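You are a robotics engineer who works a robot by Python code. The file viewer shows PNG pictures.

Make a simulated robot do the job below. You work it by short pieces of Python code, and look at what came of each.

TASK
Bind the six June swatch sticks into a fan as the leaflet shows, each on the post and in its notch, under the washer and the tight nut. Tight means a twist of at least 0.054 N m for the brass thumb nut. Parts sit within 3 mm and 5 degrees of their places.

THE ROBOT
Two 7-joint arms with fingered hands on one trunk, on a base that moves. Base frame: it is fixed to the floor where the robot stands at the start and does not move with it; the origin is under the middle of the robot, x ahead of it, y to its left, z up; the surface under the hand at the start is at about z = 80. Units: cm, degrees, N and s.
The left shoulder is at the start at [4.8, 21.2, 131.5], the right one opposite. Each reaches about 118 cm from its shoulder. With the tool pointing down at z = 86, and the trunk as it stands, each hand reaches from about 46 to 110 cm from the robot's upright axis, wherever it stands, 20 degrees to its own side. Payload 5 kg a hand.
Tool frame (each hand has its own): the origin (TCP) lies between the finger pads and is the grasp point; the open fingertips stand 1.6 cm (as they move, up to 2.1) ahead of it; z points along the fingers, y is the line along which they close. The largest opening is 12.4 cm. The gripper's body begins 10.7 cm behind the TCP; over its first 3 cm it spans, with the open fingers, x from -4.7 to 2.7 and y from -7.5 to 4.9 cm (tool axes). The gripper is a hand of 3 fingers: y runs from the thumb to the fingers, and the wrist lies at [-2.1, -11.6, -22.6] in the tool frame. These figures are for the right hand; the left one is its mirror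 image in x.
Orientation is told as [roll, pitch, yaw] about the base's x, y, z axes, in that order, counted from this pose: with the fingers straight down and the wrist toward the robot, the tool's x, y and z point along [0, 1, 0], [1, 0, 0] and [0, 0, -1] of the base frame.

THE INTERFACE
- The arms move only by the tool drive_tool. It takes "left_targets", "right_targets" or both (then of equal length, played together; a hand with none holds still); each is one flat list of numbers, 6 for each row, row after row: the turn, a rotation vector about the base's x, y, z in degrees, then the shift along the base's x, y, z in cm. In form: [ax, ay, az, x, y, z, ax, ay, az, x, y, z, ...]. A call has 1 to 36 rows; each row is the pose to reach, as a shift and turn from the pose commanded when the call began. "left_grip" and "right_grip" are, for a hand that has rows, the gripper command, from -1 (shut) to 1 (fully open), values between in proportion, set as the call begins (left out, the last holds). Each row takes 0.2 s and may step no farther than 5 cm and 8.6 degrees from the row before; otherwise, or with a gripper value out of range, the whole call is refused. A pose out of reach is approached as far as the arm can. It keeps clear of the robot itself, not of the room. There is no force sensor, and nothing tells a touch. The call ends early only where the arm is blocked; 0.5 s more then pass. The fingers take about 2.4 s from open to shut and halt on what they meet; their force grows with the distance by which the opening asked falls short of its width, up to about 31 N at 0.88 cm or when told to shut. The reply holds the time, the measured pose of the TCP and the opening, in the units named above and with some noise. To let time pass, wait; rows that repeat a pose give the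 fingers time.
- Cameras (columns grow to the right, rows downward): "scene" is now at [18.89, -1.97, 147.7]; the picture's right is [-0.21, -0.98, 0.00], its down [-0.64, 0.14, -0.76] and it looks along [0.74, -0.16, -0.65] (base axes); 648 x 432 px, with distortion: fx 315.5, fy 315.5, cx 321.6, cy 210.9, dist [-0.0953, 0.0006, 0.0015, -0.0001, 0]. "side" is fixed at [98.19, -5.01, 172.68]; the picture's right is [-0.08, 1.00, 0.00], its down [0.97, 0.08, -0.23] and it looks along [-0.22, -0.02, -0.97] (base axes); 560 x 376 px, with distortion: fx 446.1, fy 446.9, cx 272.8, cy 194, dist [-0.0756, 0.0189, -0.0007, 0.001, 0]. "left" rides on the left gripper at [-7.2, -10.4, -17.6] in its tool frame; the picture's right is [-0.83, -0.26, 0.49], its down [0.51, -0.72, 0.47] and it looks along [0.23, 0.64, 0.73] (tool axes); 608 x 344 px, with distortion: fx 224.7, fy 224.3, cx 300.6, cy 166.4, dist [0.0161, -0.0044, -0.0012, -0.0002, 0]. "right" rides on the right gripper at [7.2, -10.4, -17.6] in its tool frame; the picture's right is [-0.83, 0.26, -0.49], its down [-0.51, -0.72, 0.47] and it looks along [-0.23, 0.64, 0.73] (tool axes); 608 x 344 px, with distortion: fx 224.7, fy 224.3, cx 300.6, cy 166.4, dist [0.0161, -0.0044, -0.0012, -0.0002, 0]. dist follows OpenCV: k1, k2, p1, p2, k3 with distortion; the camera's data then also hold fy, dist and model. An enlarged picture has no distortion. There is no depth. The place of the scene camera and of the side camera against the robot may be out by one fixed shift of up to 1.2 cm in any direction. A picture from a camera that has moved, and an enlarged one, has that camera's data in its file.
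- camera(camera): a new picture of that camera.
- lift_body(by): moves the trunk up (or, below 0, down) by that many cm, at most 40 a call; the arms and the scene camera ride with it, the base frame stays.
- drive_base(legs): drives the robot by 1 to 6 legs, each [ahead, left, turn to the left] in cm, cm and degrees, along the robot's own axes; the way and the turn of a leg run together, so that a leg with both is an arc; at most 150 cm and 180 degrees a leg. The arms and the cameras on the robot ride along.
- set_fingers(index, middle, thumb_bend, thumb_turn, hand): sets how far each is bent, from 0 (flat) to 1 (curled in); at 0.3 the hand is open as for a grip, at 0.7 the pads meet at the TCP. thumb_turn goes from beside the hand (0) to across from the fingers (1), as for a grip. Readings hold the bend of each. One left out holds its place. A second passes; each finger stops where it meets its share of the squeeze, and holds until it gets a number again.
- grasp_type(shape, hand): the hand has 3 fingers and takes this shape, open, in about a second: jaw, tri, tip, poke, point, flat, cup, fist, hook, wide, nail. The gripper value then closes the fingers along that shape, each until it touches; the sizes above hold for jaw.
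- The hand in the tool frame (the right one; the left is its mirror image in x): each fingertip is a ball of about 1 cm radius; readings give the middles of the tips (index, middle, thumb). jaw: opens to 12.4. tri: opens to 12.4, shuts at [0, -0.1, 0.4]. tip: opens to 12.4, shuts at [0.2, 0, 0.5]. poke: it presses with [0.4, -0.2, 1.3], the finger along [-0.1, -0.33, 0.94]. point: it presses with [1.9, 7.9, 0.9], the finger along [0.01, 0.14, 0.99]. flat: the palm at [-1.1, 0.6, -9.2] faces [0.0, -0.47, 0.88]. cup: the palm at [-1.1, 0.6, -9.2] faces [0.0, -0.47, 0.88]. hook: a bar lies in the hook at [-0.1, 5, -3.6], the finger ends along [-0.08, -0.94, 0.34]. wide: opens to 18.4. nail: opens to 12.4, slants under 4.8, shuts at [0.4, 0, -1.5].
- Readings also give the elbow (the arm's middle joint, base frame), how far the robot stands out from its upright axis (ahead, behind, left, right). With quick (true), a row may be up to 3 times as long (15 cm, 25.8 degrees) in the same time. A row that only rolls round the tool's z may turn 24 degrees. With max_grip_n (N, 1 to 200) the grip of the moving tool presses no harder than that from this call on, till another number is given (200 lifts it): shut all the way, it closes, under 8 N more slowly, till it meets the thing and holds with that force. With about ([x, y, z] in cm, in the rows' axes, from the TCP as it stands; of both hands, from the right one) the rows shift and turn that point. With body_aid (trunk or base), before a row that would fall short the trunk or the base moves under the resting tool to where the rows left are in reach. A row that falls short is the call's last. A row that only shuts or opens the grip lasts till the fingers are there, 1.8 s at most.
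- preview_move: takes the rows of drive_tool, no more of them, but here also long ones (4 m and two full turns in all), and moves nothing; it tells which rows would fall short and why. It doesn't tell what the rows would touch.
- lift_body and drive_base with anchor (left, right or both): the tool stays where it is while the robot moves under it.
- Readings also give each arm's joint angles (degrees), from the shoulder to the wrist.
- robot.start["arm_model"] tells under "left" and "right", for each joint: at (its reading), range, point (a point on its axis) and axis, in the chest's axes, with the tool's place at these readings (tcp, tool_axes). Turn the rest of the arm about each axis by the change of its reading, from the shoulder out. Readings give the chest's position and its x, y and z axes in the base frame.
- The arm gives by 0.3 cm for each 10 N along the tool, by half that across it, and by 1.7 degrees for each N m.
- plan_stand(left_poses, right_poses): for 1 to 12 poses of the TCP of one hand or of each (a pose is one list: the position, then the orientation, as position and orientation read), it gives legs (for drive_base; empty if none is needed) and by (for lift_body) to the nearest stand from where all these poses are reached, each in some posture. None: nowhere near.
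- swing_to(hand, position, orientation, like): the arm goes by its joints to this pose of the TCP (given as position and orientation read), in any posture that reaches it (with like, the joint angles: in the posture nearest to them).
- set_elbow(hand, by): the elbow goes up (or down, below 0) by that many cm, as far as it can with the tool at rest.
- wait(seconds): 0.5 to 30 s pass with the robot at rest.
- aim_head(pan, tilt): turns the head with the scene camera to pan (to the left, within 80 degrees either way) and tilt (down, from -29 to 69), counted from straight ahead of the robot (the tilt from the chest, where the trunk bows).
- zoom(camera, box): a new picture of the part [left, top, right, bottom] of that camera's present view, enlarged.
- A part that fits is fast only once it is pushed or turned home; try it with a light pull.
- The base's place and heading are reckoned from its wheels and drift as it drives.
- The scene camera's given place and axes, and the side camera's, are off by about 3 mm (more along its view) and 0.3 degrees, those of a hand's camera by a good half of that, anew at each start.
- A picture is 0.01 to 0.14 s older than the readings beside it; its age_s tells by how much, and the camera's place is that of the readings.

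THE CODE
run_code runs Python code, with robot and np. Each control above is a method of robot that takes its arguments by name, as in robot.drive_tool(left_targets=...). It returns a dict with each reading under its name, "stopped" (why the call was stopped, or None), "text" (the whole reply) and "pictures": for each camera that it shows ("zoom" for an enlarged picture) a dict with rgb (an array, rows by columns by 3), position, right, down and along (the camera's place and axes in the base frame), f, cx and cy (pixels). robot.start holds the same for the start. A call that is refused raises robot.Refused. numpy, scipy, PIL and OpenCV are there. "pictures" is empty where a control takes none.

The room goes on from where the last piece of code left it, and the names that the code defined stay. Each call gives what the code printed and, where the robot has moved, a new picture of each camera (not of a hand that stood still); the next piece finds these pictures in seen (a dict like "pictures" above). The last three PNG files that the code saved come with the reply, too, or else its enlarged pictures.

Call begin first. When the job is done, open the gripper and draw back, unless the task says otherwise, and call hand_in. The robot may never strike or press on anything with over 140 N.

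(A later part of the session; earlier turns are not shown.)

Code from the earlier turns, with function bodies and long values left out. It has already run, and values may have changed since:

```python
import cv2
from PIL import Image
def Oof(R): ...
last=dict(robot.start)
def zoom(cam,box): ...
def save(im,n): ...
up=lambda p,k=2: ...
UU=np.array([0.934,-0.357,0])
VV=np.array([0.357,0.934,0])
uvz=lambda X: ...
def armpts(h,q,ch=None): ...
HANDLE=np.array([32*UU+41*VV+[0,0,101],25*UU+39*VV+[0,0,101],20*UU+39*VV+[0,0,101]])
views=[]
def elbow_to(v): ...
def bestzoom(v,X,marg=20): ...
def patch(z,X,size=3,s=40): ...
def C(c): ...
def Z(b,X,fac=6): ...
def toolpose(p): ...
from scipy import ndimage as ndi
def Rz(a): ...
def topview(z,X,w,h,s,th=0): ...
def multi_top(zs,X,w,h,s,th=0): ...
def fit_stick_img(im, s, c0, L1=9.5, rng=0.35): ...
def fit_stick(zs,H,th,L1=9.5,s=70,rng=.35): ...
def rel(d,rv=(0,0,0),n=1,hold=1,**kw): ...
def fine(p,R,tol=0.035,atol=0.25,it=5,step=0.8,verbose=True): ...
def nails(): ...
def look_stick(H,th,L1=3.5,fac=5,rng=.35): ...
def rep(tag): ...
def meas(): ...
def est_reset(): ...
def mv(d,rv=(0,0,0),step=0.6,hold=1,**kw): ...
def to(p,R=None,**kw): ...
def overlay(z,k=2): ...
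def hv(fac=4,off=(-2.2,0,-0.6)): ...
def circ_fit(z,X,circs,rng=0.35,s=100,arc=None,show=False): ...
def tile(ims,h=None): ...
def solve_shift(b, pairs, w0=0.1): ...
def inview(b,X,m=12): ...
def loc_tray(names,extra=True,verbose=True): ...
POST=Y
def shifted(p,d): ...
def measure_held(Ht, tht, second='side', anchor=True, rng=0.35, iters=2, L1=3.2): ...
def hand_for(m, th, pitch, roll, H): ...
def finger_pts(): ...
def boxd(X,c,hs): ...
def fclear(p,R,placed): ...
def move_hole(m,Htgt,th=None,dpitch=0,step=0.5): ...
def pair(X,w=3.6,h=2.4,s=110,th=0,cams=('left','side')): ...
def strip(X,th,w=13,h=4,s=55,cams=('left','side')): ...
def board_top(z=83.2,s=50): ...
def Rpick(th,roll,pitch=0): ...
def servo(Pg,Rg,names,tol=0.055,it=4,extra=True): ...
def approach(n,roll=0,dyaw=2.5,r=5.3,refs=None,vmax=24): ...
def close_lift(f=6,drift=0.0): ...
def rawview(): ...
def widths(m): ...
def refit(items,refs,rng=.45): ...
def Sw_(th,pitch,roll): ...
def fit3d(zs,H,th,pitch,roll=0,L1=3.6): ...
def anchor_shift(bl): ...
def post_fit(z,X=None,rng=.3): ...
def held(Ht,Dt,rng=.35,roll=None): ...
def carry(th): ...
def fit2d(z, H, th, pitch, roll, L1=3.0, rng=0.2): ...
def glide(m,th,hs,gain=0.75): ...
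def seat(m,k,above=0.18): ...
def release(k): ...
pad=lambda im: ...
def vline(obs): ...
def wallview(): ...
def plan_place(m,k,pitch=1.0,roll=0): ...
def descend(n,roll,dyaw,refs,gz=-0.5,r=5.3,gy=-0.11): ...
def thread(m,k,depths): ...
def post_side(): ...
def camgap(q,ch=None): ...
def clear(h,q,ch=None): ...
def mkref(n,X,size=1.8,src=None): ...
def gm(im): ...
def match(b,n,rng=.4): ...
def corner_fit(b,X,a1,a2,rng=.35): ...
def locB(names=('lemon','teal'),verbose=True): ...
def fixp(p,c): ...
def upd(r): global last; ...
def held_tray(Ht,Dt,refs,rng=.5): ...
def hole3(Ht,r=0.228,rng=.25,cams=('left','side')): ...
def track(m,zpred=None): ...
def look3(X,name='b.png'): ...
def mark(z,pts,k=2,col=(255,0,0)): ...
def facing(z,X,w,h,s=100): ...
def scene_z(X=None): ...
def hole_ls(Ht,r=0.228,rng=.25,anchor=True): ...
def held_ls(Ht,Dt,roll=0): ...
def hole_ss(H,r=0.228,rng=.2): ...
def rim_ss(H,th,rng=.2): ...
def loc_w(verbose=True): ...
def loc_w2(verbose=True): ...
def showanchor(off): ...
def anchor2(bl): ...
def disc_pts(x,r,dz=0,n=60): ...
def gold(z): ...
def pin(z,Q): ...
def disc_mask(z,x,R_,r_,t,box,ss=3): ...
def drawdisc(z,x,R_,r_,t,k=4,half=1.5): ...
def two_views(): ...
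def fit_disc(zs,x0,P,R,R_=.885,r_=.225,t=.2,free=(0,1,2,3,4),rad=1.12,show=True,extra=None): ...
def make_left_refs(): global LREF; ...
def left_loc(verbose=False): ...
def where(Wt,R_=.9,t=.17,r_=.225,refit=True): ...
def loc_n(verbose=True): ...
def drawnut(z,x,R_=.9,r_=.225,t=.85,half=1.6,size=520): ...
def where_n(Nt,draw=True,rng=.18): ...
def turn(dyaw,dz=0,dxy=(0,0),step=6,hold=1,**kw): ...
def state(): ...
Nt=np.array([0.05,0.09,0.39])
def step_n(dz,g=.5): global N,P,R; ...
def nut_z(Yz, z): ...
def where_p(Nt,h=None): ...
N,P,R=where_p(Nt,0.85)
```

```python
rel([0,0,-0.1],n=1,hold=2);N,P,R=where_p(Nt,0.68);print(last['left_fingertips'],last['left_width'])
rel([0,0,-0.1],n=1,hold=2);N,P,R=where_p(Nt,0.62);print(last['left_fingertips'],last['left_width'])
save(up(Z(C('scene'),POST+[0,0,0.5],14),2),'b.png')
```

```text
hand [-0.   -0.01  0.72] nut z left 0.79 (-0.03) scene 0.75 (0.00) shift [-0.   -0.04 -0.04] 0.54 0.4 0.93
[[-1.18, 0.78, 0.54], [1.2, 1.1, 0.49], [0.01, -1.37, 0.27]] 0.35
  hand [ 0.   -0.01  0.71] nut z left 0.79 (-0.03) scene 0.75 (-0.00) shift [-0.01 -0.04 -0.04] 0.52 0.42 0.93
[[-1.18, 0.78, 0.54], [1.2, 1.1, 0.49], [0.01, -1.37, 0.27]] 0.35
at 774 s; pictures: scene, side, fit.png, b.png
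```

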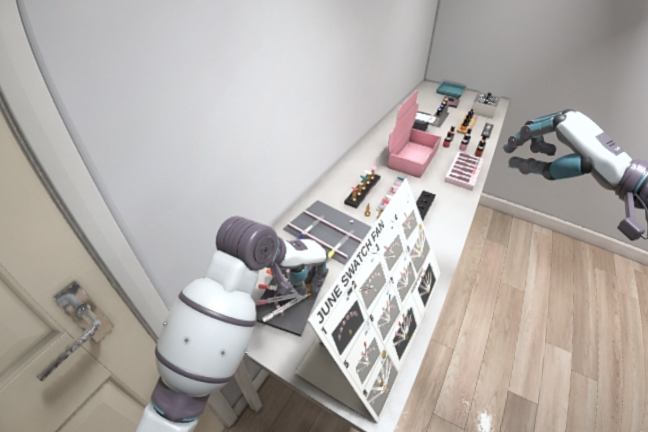

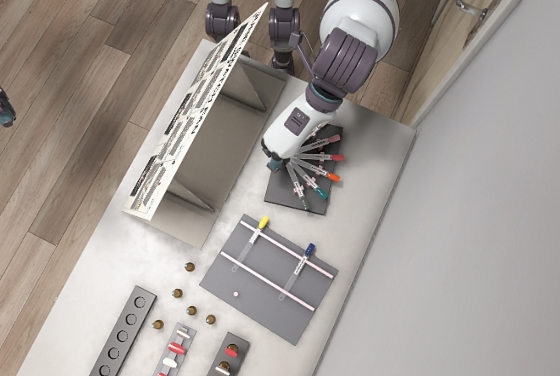

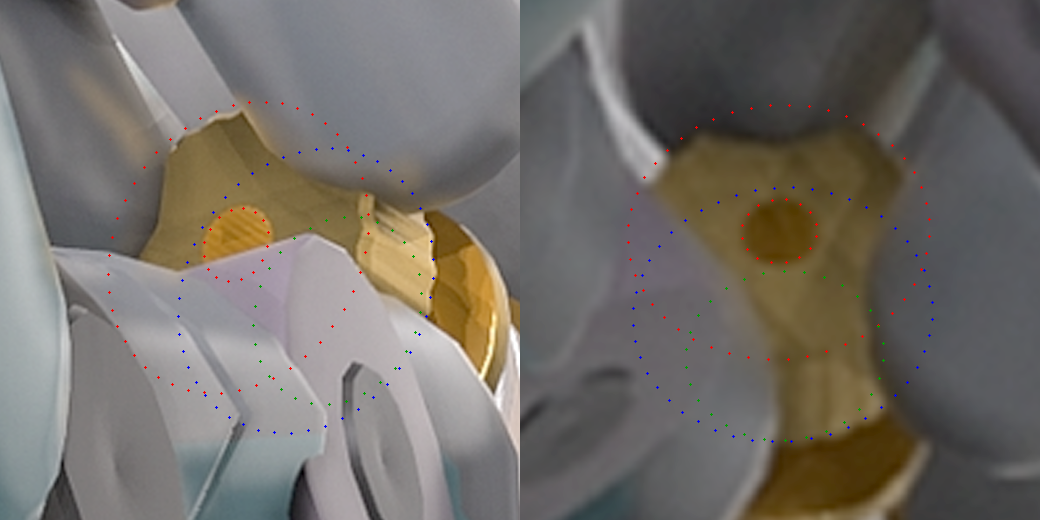

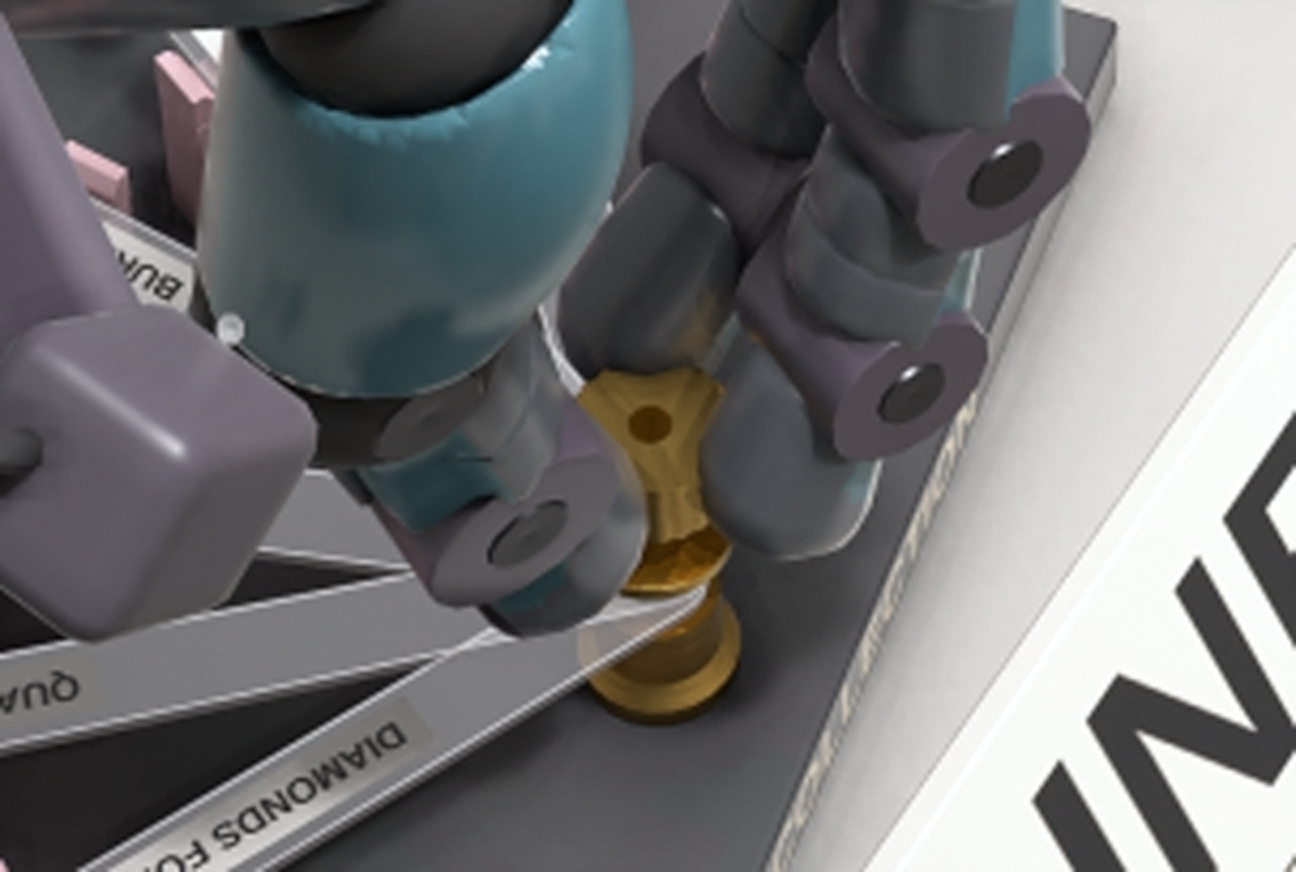

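```python
rel([0,0,0.08],n=1,hold=1)
turn(-36,step=4.5);state();N,P,R=where_p(Nt,0.75);print(last['left_fingertips'])
save(up(Z(C('scene'),POST+[0,0,0.5],14),2),'b.png')
```

```text
yaw [0.2, -0.1, -72.0] clear (13.2, 6.2, 5.2, array([20.1, 28.1, 90.5])) camgap 1.0 w 0.35 t 776.0
  hand [-0.03 -0.05  0.75] nut z left 0.76 (-0.09) scene 0.77 (-0.02) shift [-0.02 -0.12 -0.03] 0.67 0.35 0.74
[[-1.19, 0.82, 0.47], [1.2, 1.1, 0.49], [0.01, -1.37, 0.27]]
at 776 s; pictures: scene, left, side, fit.png, b.png
```

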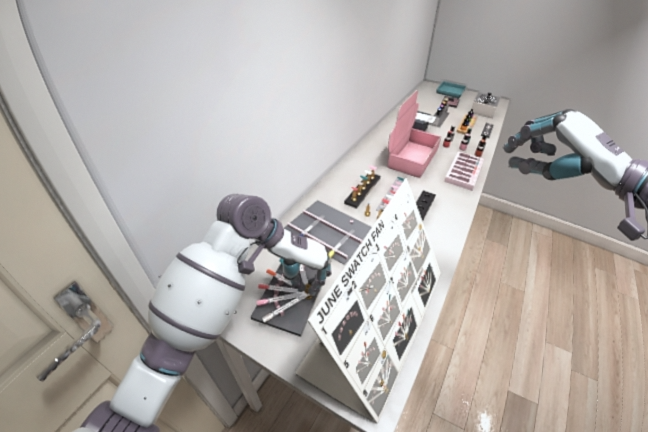

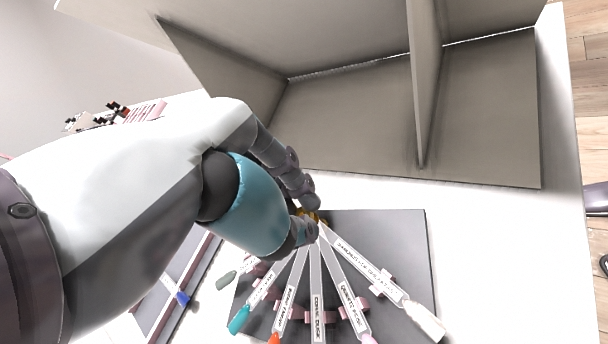

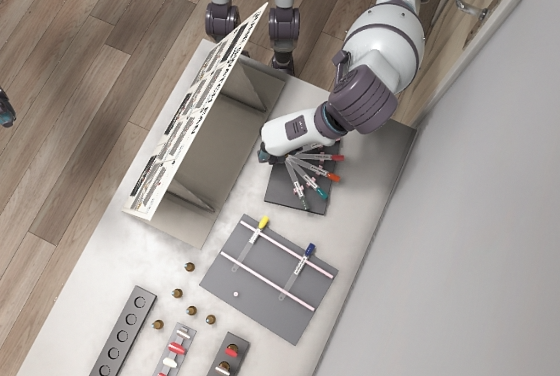

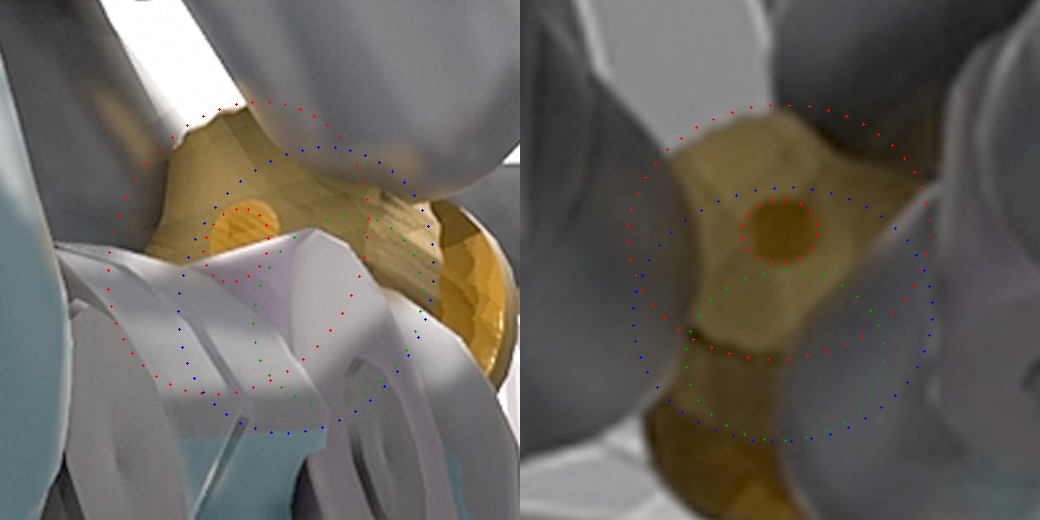

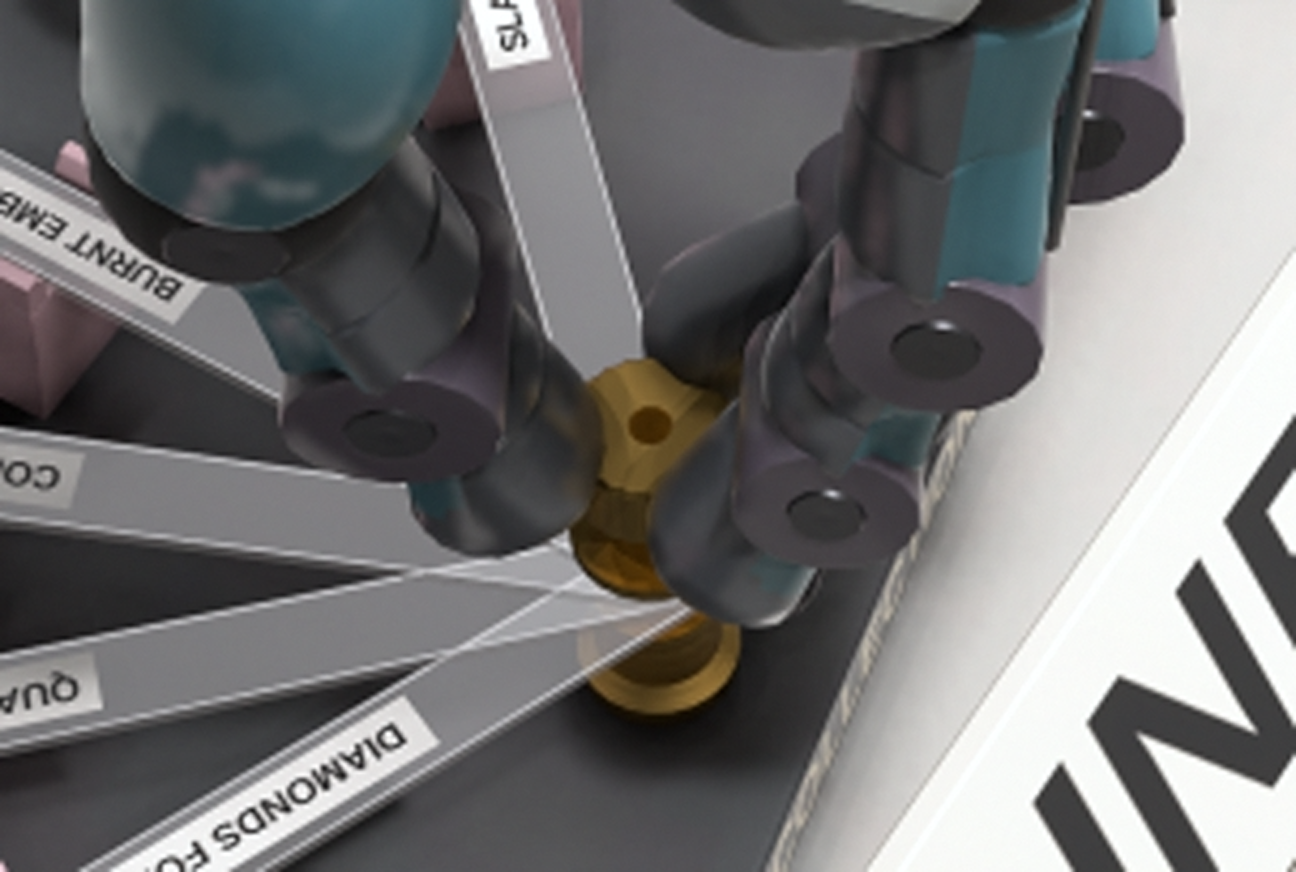

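```python
def opn(g=-0.6):
    upd(robot.drive_tool(left_targets=[0]*6,left_grip=g));upd(robot.wait(seconds=0.5))
def shut(f):
    upd(robot.drive_tool(left_targets=[0]*6,left_grip=-1,max_grip_n=f));upd(robot.wait(seconds=0.6))
t0=last['t'];opn();print(last['t']-t0,last['left_width'],last['left_fingertips'])
rel([0,0,0.1],n=1,hold=0)
N,P,R=where_p(Nt,0.75);a=np.array(Image.open('fit.png'))
turn(36,step=8);state();N,P,R=where_p(Nt,0.75);b_=np.array(Image.open('fit.png'))
turn(21,step=8);state();N,P,R=where_p(Nt,0.75)
save(np.vstack([a,b_,np.array(Image.open('fit.png'))]),'fit.png')
```

```text
1.8999999999999773 2.42 [[-1.19, 2.2, 0.48], [1.17, 2.19, 0.43], [-0.03, -2.42, 0.46]]
  hand [0.08 0.   0.73] nut z left 0.76 (-0.01) scene 0.73 (-0.01) shift [-0.15  0.02 -0.07] 0.67 0.76 0.8
  yaw [-0.2, 0.3, -35.8] clear (5.9, 11.7, 8.8, array([16.9, 22. , 87.4])) camgap 5.8 w 2.42 t 779.7
  hand [ 0.04 -0.05  0.82] nut z left 0.71 (-0.00) scene 0.73 (-0.01) shift [0.08 0.06 0.02] 0.64 0.79 0.99
  yaw [0.0, 0.2, -15.2] clear (2.3, 15.1, 11.5, array([16.1, 20.3, 86.9])) camgap 8.5 w 2.42 t 780.8
  hand [0.08 0.03 0.8 ] nut z left 0.73 (0.01) scene 0.78 (-0.24) shift [ 0.08 -0.07 -0.  ] 0.91 0.4 0.75
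at 781 s; pictures: scene, left, side, fit.png
```

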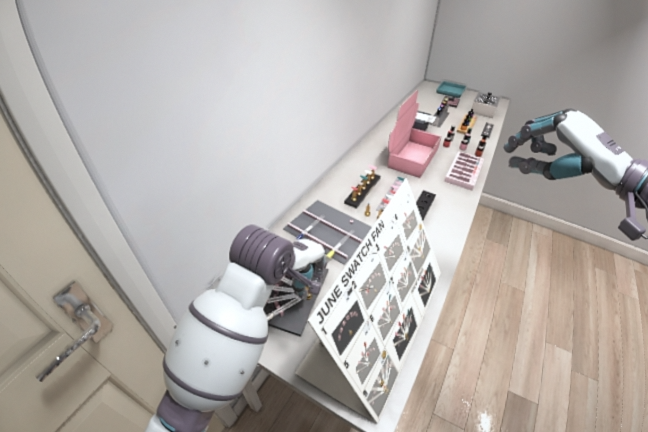

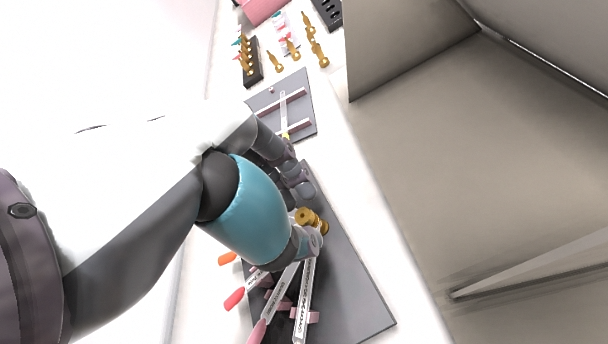

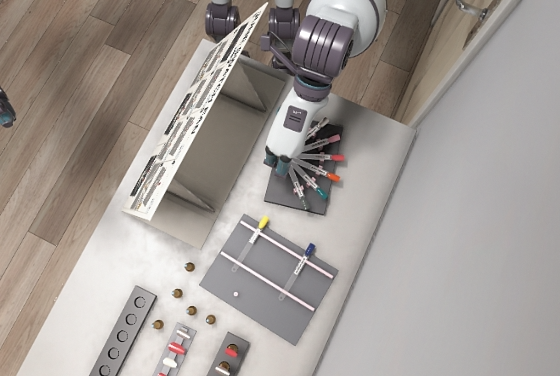

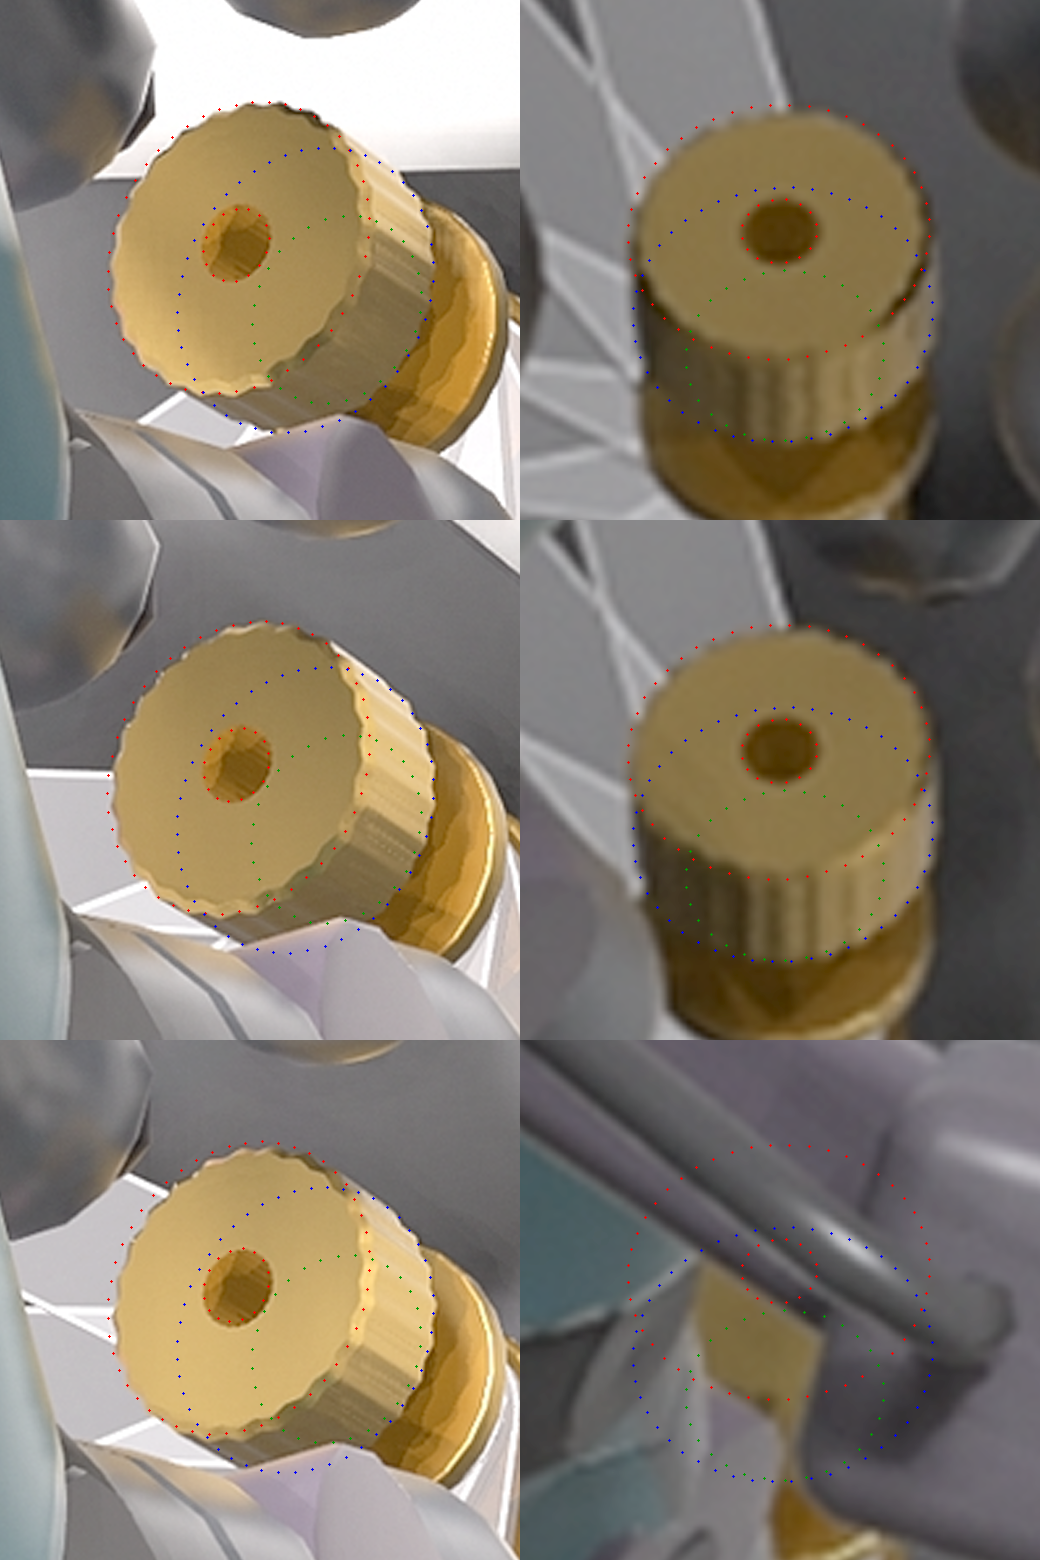

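```python
def knurl(z,X,nt=None):
    # angle of the knurl from the top rim, far side against the background
    s=200;im=patch(z,X,2.4,s).astype(np.float32);A_=np.radians(np.arange(0,360,1.));rr=np.arange(0.76,0.95,0.005)
    pol=np.stack([ndi.map_coordinates(im[...,k],[240-np.outer(rr,np.sin(A_))*s,240+np.outer(rr,np.cos(A_))*s],order=1) for k in range(3)],-1)
    return pol
def nut_meas(h):
    bl,d,P,R=left_loc(False);G=POST+[0,0,h];zl=shifted(Z(bl,G-d),d);Y,s_,o=circ_fit(zl,G,[(0.22,1),(0.87,.4)],rng=.15);a=nut_z(Y,zl);return a,Y,zl,P,R,d
AX=np.array([0.03,0.12]);LOG=[];hN=0.73;turned=36
def centre(P,R,zt,tol=0.07):
    e=POST-(P+R@np.r_[AX,0]);e[2]=POST[2]+zt-P[2];e=np.where(np.abs(e)>tol*.7,e,0)
    return e
def stroke(f=4,ang=60,dz=-0.02,ztop=0.2):
    global hN,turned
    a,Y,zl,P,R,d=nut_meas(hN);e=centre(P,R,max(hN+ztop,0.75))
    if np.abs(e).max()>0: rel(e,n=1,hold=1)
    shut(f);w0=last['left_width'];ft=last['left_fingertips']
    turn(-ang,dz=dz,step=5);yaw1=last['left_orientation'][2];cg=camgap(np.array(last['left_joint angles']));cl=clear('left',last['left_joint angles'])
    opn();a1,Y1,z1_,P,R,d1=nut_meas(hN);turned+=ang
    turn(-15-last['left_orientation'][2],step=8)
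    a2,Y2,z2_,P,R,d2=nut_meas(hN);hN=(a1[0]+a2[0])/2;LOG.append((turned,a1[0],a2[0],knurl(z2_,Y2)))
    print('turned %d  h %.3f %.3f (%.2f %.2f) corr %s w %.2f yaw %.0f camgap %.1f elbow v %.0f shift %s t %.0f'%(turned,a1[0],a2[0],a1[1],a2[1],e.round(2),w0,yaw1,cg,cl[3][1],d2,last['t']))
    return z2_,Y2
for i in range(3): z_,Y_=stroke()
save(np.vstack([cv2.resize(l[3],(1080,150)) for l in LOG]),'a.png');save(up(z_,2),'b.png')
```

```text
turned 96  h 0.752 0.797 (-0.01 0.01) corr [-0.1   0.   -0.26] w 0.87 yaw -75 camgap 1.5 elbow v 32 shift [ 0.06  0.05 -0.  ] t 790
turned 156  h 0.728 0.743 (-0.00 -0.00) corr [0.07 0.06 0.  ] w 0.39 yaw -75 camgap 1.7 elbow v 32 shift [ 0.08 -0.05 -0.01] t 800
turned 216  h 0.725 0.717 (0.00 -0.00) corr [0. 0. 0.] w 0.61 yaw -75 camgap 1.8 elbow v 33 shift [-0.11  0.09 -0.  ] t 808
at 808 s; pictures: scene, left, side, a.png, b.png
```

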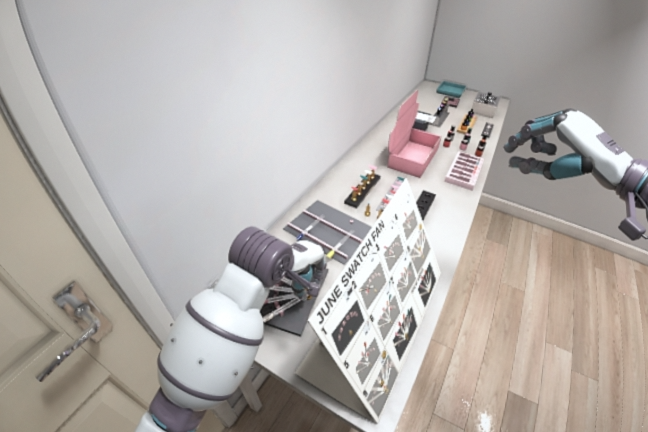

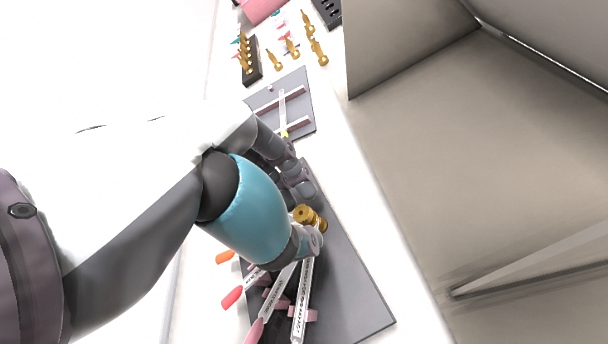

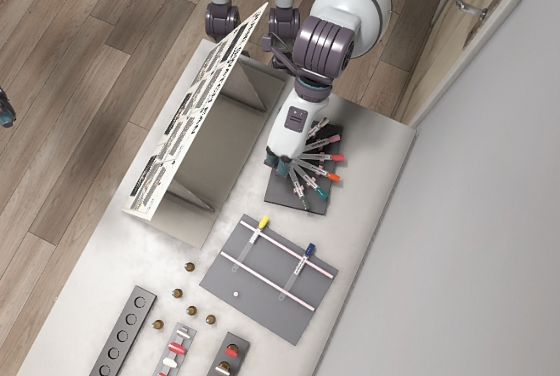

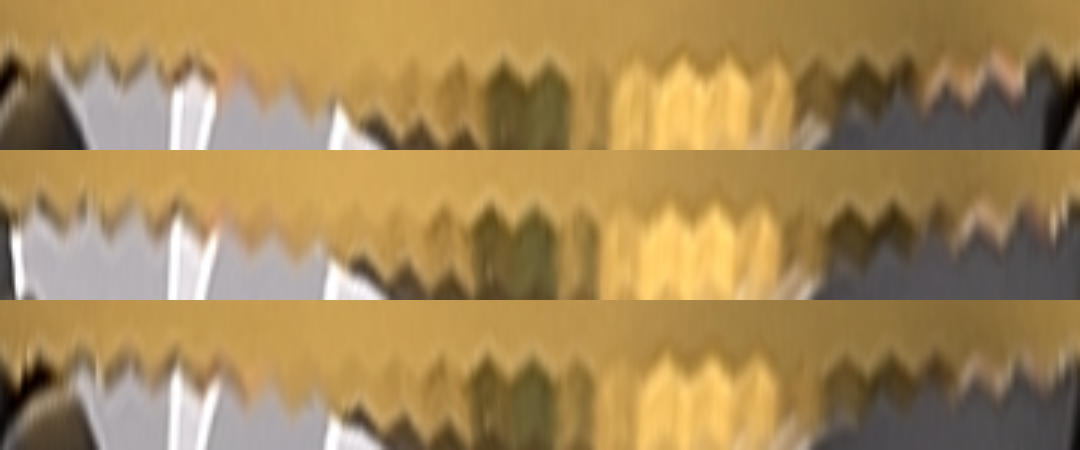

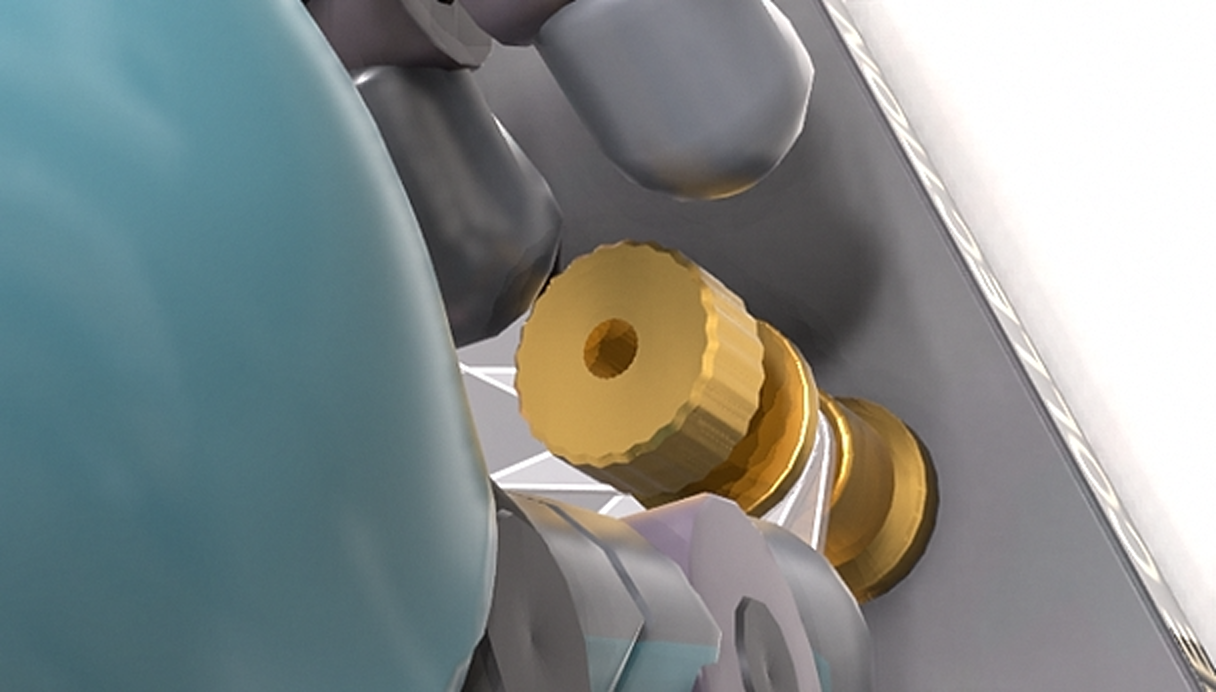

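```python
def phase(pol):
    g=pol.mean(2);gr=np.abs(np.diff(cv2.GaussianBlur(pol,(0,0),1.2),axis=0)).sum(2)
    # radius of the strongest edge per angle in the band of the teeth
    band=gr[6:24];w=band**4;r=(w*np.arange(len(band))[:,None]).sum(0)/w.sum(0);r=r-ndi.gaussian_filter1d(r,8,mode='wrap')
    c=(r*np.exp(1j*24*np.radians(np.arange(360)))).mean();return (np.degrees(np.angle(c))/24)%15,abs(c)
print([np.round(phase(l[3]),1) for l in LOG]);state()
def stroke(f=4,ang=64,dz=-0.02,ztop=0.2,y0=-13):
    global hN,turned
    if np.array(last['left_elbow'])@VV>20.5: elbow_to(18)
    a,Y,zl,P,R,d=nut_meas(hN);e=centre(P,R,max(hN+ztop,0.75))
    if np.abs(e).max()>0: rel(e,n=1,hold=1)
    shut(f);w0=last['left_width']
    turn(-ang,dz=dz,step=5);yaw1=last['left_orientation'][2];cg=camgap(np.array(last['left_joint angles']));cl=clear('left',last['left_joint angles'])
    opn();a1,Y1,z1_,P,R,d1=nut_meas(hN);turned+=ang
    turn(y0-last['left_orientation'][2],step=8)
    a2,Y2,z2_,P,R,d2=nut_meas(hN);hN=(a1[0]+a2[0])/2;pol=knurl(z2_,Y2);LOG.append((turned,a1[0],a2[0],pol))
    print('turned %d h %.3f %.3f (%.2f %.2f) ph %.1f/%.1f corr %s w %.2f yaw %.0f cam %.1f clr %s v %.0f leaf %.1f shift %s t %.0f'%(turned,a1[0],a2[0],a1[1],a2[1],*phase(pol),e.round(2),w0,yaw1,cg,cl[1:3],cl[3][1],clear('left',last['left_joint angles'])[0],d2,last['t']))
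    return z2_,Y2
for i in range(5): z_,Y_=stroke(ang=62 if i==0 else 64)
save(np.vstack([cv2.resize(l[3],(1080,100)) for l in LOG]),'a.png')
```

```text
[array([9.8, 0.8]), array([5.3, 1. ]), array([4.2, 0.8])]
  yaw [-0.1, 0.0, -15.3] clear (2.6, 14.5, 10.6, array([15.3, 22. , 87.1])) camgap 8.9 w 2.33 t 808.3
   elbow -1.0 [15.7  19.63 86.75]
turned 278 h 0.733 0.731 (-0.01 -0.02) ph 2.9/0.9 corr [-0.05 -0.08  0.16] w 0.64 yaw -77 cam 1.3 clr (3.8, 1.4) v 33 leaf 2.2 shift [ 0.12 -0.03 -0.05] t 819
   elbow -0.6 [15.58 18.55 86.79]
turned 342 h 0.693 0.647 (-0.06 -0.01) ph 10.7/0.9 corr [ 0.    0.05 -0.07] w 1.08 yaw -77 cam 1.2 clr (4.1, 1.6) v 32 leaf 2.2 shift [-0.01  0.   -0.04] t 829
turned 406 h 0.661 0.673 (-0.06 0.00) ph 4.2/0.9 corr [ 0.   -0.09  0.  ] w 0.58 yaw -77 cam 1.4 clr (3.8, 1.2) v 33 leaf 2.0 shift [0.   0.11 0.04] t 839
   elbow -0.6 [15.64 18.54 86.41]
turned 470 h 0.664 0.741 (-0.06 0.01) ph 7.7/0.7 corr [-0.05  0.11 -0.06] w 0.86 yaw -77 cam 1.3 clr (3.9, 1.4) v 32 leaf 2.2 shift [0.24 0.03 0.08] t 849
turned 534 h 0.668 0.608 (-0.05 -0.02) ph 2.8/0.9 corr [ 0.   -0.06  0.  ] w 0.72 yaw -77 cam 1.4 clr (3.7, 1.2) v 33 leaf 2.2 shift [ 0.07 -0.08 -0.08] t 859
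at 859 s; pictures: scene, side, a.png
```

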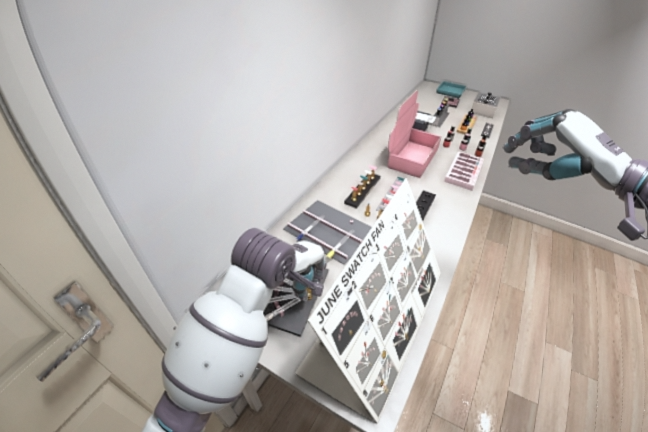

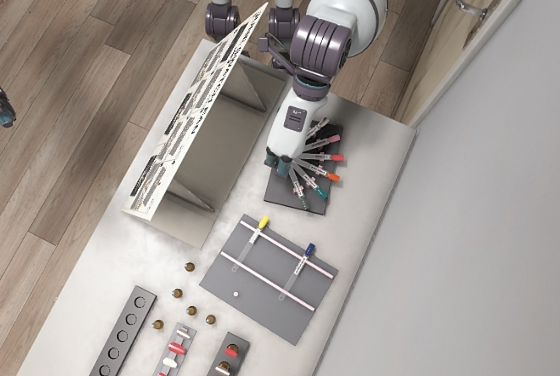

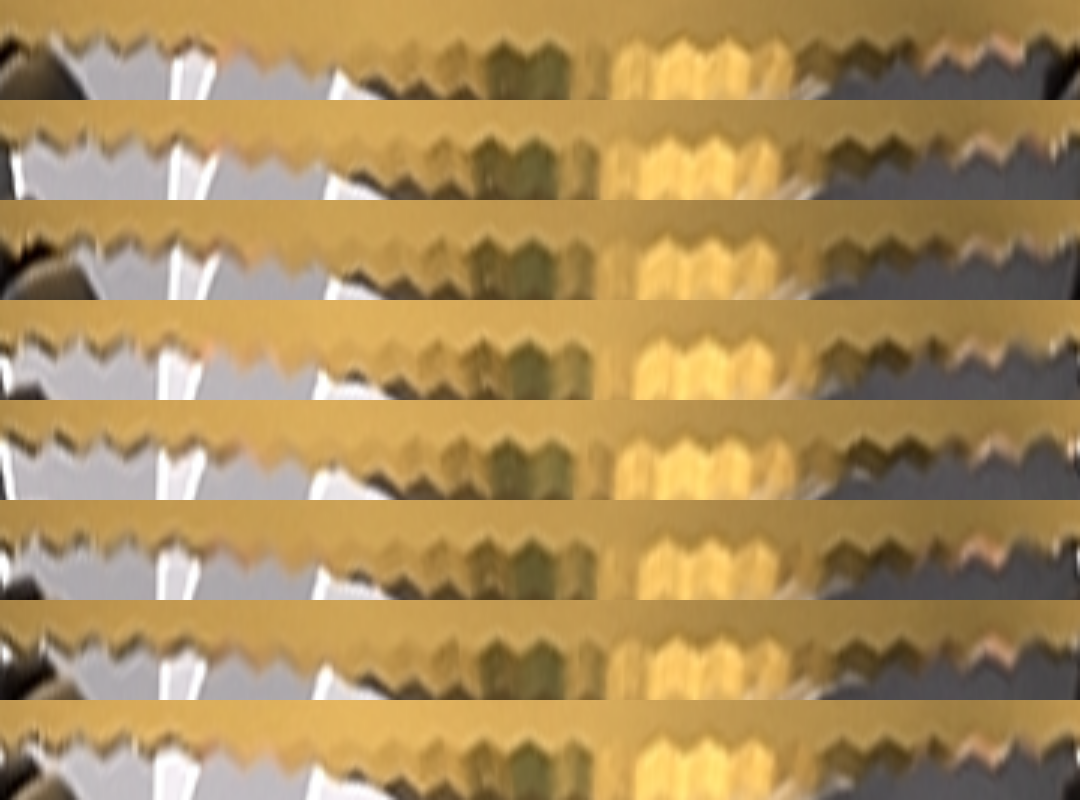

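```python
print(HANDLE[[0,-1]] if hasattr(HANDLE,'shape') else HANDLE)
bs=C('side');X=np.array([72,-1,81.25])
now=multi_top([Z(bs,X,3.2)],X,26,20,32,0)
old=multi_top([fixp(bestzoom(views[0],X),'side')],X,26,20,32,0)
save(np.hstack([now,old]),'a.png');save((now*.5+old*.5),'b.png')
```

```text
[[ 44.52  26.87 101.  ]
 [ 32.6   29.29 101.  ]]
at 859 s; pictures: a.png, b.png
```

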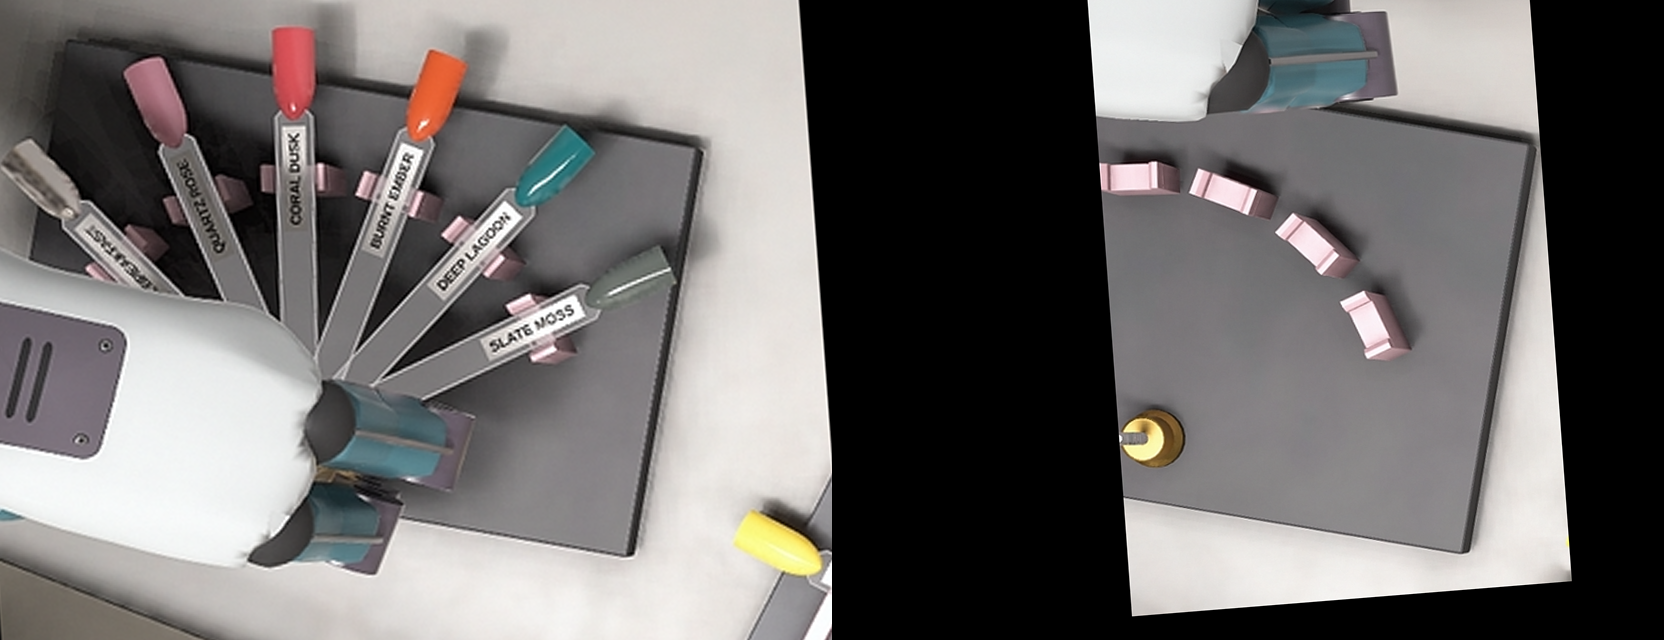

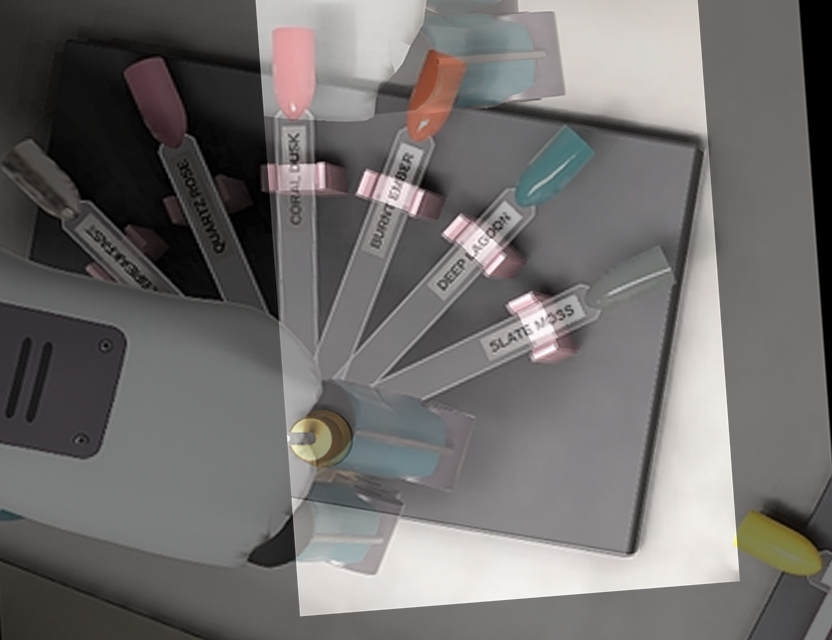

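```python
BC=[X+np.array([(696-416)/32,-(149-320)/32,0]),X+np.array([(627-416)/32,-(555-320)/32,0])];bs=C('side');BT=[patch(Z(bs,c,6),c,2.4,70) for c in BC]
oldz=fixp(bestzoom(views[0],X),'side');BT0=[patch(oldz,c,2.4,70) for c in BC]
def board(T=None):
    T=BT if T is None else T;bs=C('side');D=[];ss=[]
    for c,t in zip(BC,T):
        im=patch(Z(bs,c,6),c,4.4,70);r=cv2.matchTemplate(gm(im),gm(t),cv2.TM_CCOEFF_NORMED);r=cv2.resize(r,None,fx=4,fy=4,interpolation=cv2.INTER_CUBIC)
        j,i=np.unravel_index(r.argmax(),r.shape);k=(r.shape[0]-1)/2;D.append(np.array([(i-k)/280,-(j-k)/280,0]));ss.append(r.max())
    a=BC[0]-BC[1];b=a+D[0]-D[1];rot=np.degrees(np.arctan2(b[1],b[0])-np.arctan2(a[1],a[0]))
    dp=Rz(rot)@(POST-BC[1])+BC[1]+D[1]-POST
    return dp[:2].round(2),round(rot,2),round(float(min(ss)),2)
print(board(BT0),board())
def stroke(f=4,ang=57,dz=-0.02,ztop=0.2,y0=-13):
    global hN,turned
    if np.array(last['left_elbow'])@VV>19: elbow_to(16)
    a,Y,zl,P,R,d=nut_meas(hN);e=centre(P,R,max(hN+ztop,0.75))
    if np.abs(e).max()>0: rel(e,n=1,hold=1)
    shut(f);w0=last['left_width']
    turn(-ang,dz=dz,step=5);yaw1=last['left_orientation'][2];cg=camgap(np.array(last['left_joint angles']));cl=clear('left',last['left_joint angles'])
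    opn();a1,Y1,z1_,P,R,d1=nut_meas(hN);turned+=ang
    turn(y0-last['left_orientation'][2],step=8)
    a2,Y2,z2_,P,R,d2=nut_meas(hN);hN=0.5*(hN-ang/360*.075)+(a1[0]+a2[0])/4;pol=knurl(z2_,Y2);LOG.append((turned,a1[0],a2[0],pol));bo=board(BT0)
    print('%d h %.2f %.2f (%.2f %.2f) ph %.1f corr %s w %.2f yaw %.0f cam %.1f clr %s leaf %.1f board %s t %.0f'%(turned,a1[0],a2[0],a1[1],a2[1],phase(pol)[0],e.round(2),w0,yaw1,cg,cl[1:3],clear('left',last['left_joint angles'])[0],bo,last['t']))
    assert cl[2]>1.5 and abs(bo[1])<2 and np.abs(bo[0]).max()<0.5
    return z2_,Y2
hN=0.65
for i in range(6): z_,Y_=stroke()
save(up(z_,2),'b.png')
```

```text
(array([-0.05, -0.04]), np.float64(-0.28), 0.59) (array([ 0., -0.]), np.float64(0.02), 0.99)
   elbow -1.0 [15.72 18.63 86.62]
591 h 0.63 0.61 (-0.04 -0.01) ph 7.5 corr [0. 0. 0.] w 0.95 yaw -70 cam 2.6 clr (4.0, 1.2) leaf 2.3 board (array([-0.06, -0.04]), np.float64(-0.28), 0.59) t 869
Traceback (most recent call last):
  File "code190", line 26, in <module>
    for i in range(6): z_,Y_=stroke()
                             ~~~~~~^^
  File "code190", line 23, in stroke
    assert cl[2]>1.5 and abs(bo[1])<2 and np.abs(bo[0]).max()<0.5
           ^^^^^^^^^^^^^^^^^^^^^^^^^^^^^^^^^^^^^^^^^^^^^^^^^^^^^^
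AssertionError
at 869 s; pictures: scene, side, 3287_zoom.png, 3289_zoom.png, 3290_zoom.png
```

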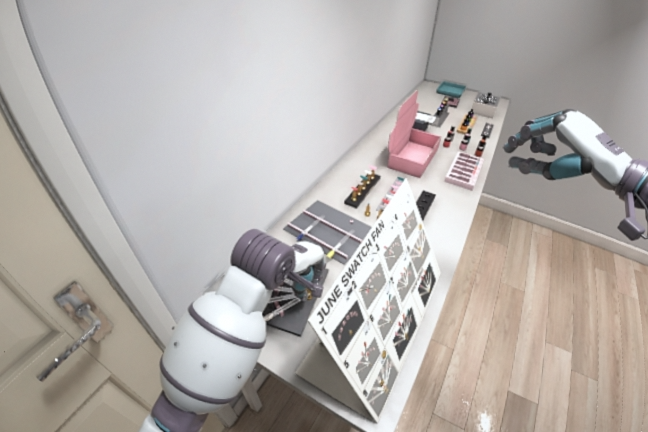

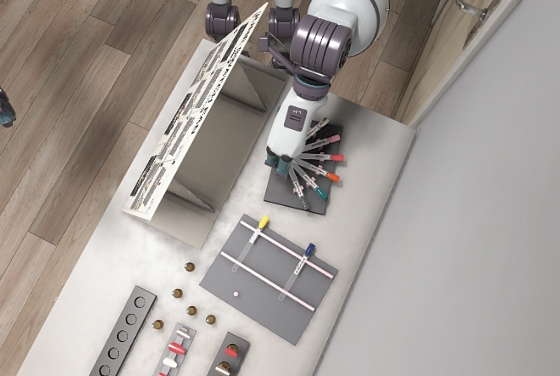

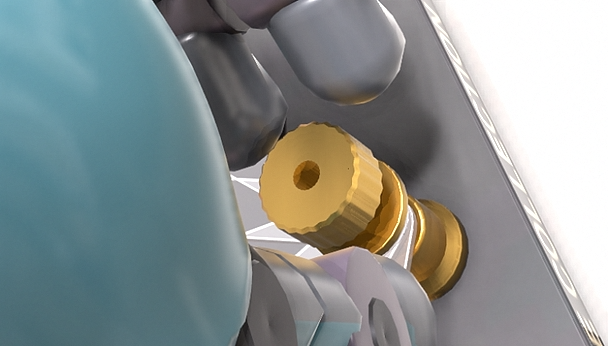

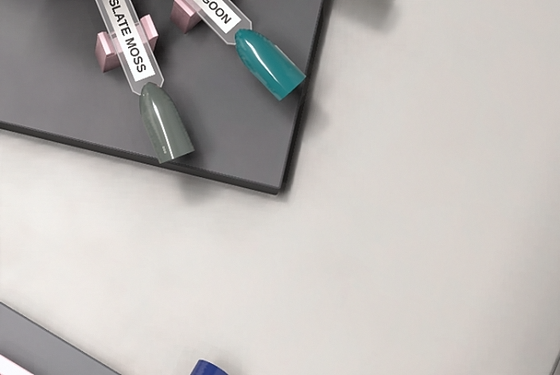

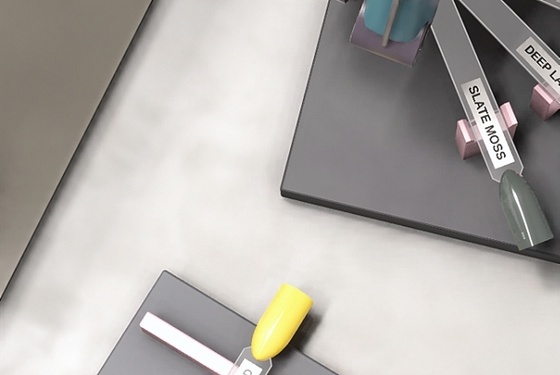

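```python
def det():
    q=np.array(last['left_joint angles']);Xp,pts=armpts('left',q);dd=np.array([np.linalg.norm(Xp-c,axis=1).min() for c in HANDLE])-2
    u=Xp@UU;dt=np.hypot(np.maximum(46.5-u,0),np.maximum(Xp[:,2]-np.where(u>54,86,80.3),0)).min()
    print('yaw %.0f handle %.1f table %.1f wall %.1f elbow'%(last['left_orientation'][2],dd.min(),dt,(44.2-Xp@VV).min()),uvz(pts[3]).round(1),'cam',camgap(q),q)
det()
for i in range(4):
    turn(-14,step=7);det()
bc=C('scene');save(up(fixp(zoom('scene',[0,200,300,400]),'scene'),2),'a.png')
```

```text
yaw -13 handle 11.0 table 12.1 wall 14.9 elbow [15.  21.5 87.2] cam 9.1 [ 25.   14.1 -14.6 119.9  12.3 -86.    8.7]
yaw -27 handle 7.9 table 12.6 wall 11.5 elbow [15.  25.2 88.5] cam 7.9 [ 26.8  18.4 -14.6 118.   25.2 -83.8  -2. ]
yaw -41 handle 5.4 table 12.7 wall 8.3 elbow [15.7 28.4 89.9] cam 6.6 [ 29.2  22.1 -15.6 115.3  36.7 -82.7 -13.1]
yaw -55 handle 3.2 table 12.8 wall 5.6 elbow [16.8 31.1 91.5] cam 4.9 [ 32.2  24.9 -17.1 111.7  48.1 -82.9 -25.3]
Traceback (most recent call last):
  File "code191", line 7, in <module>
    turn(-14,step=7);det()
    ~~~~^^^^^^^^^^^^
  File "code179", line 4, in turn
    m,e,q=simpath('left',P+[0,0,dz],Rt);assert m[0]>0.9 and m[1]>1.5 and m[2]>1.5 and e<.5,(m,e,q)
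                                               ^^^^^^^^^^^^^^^^^^^^^^^^^^^^^^^^^^^^^^^^^^^
AssertionError: (array([11.3,  3.9,  1.1]), np.float64(0.0), array([ 36.,  26., -19., 108.,  57., -86., -38.]))
at 872 s; pictures: scene, left, side
```

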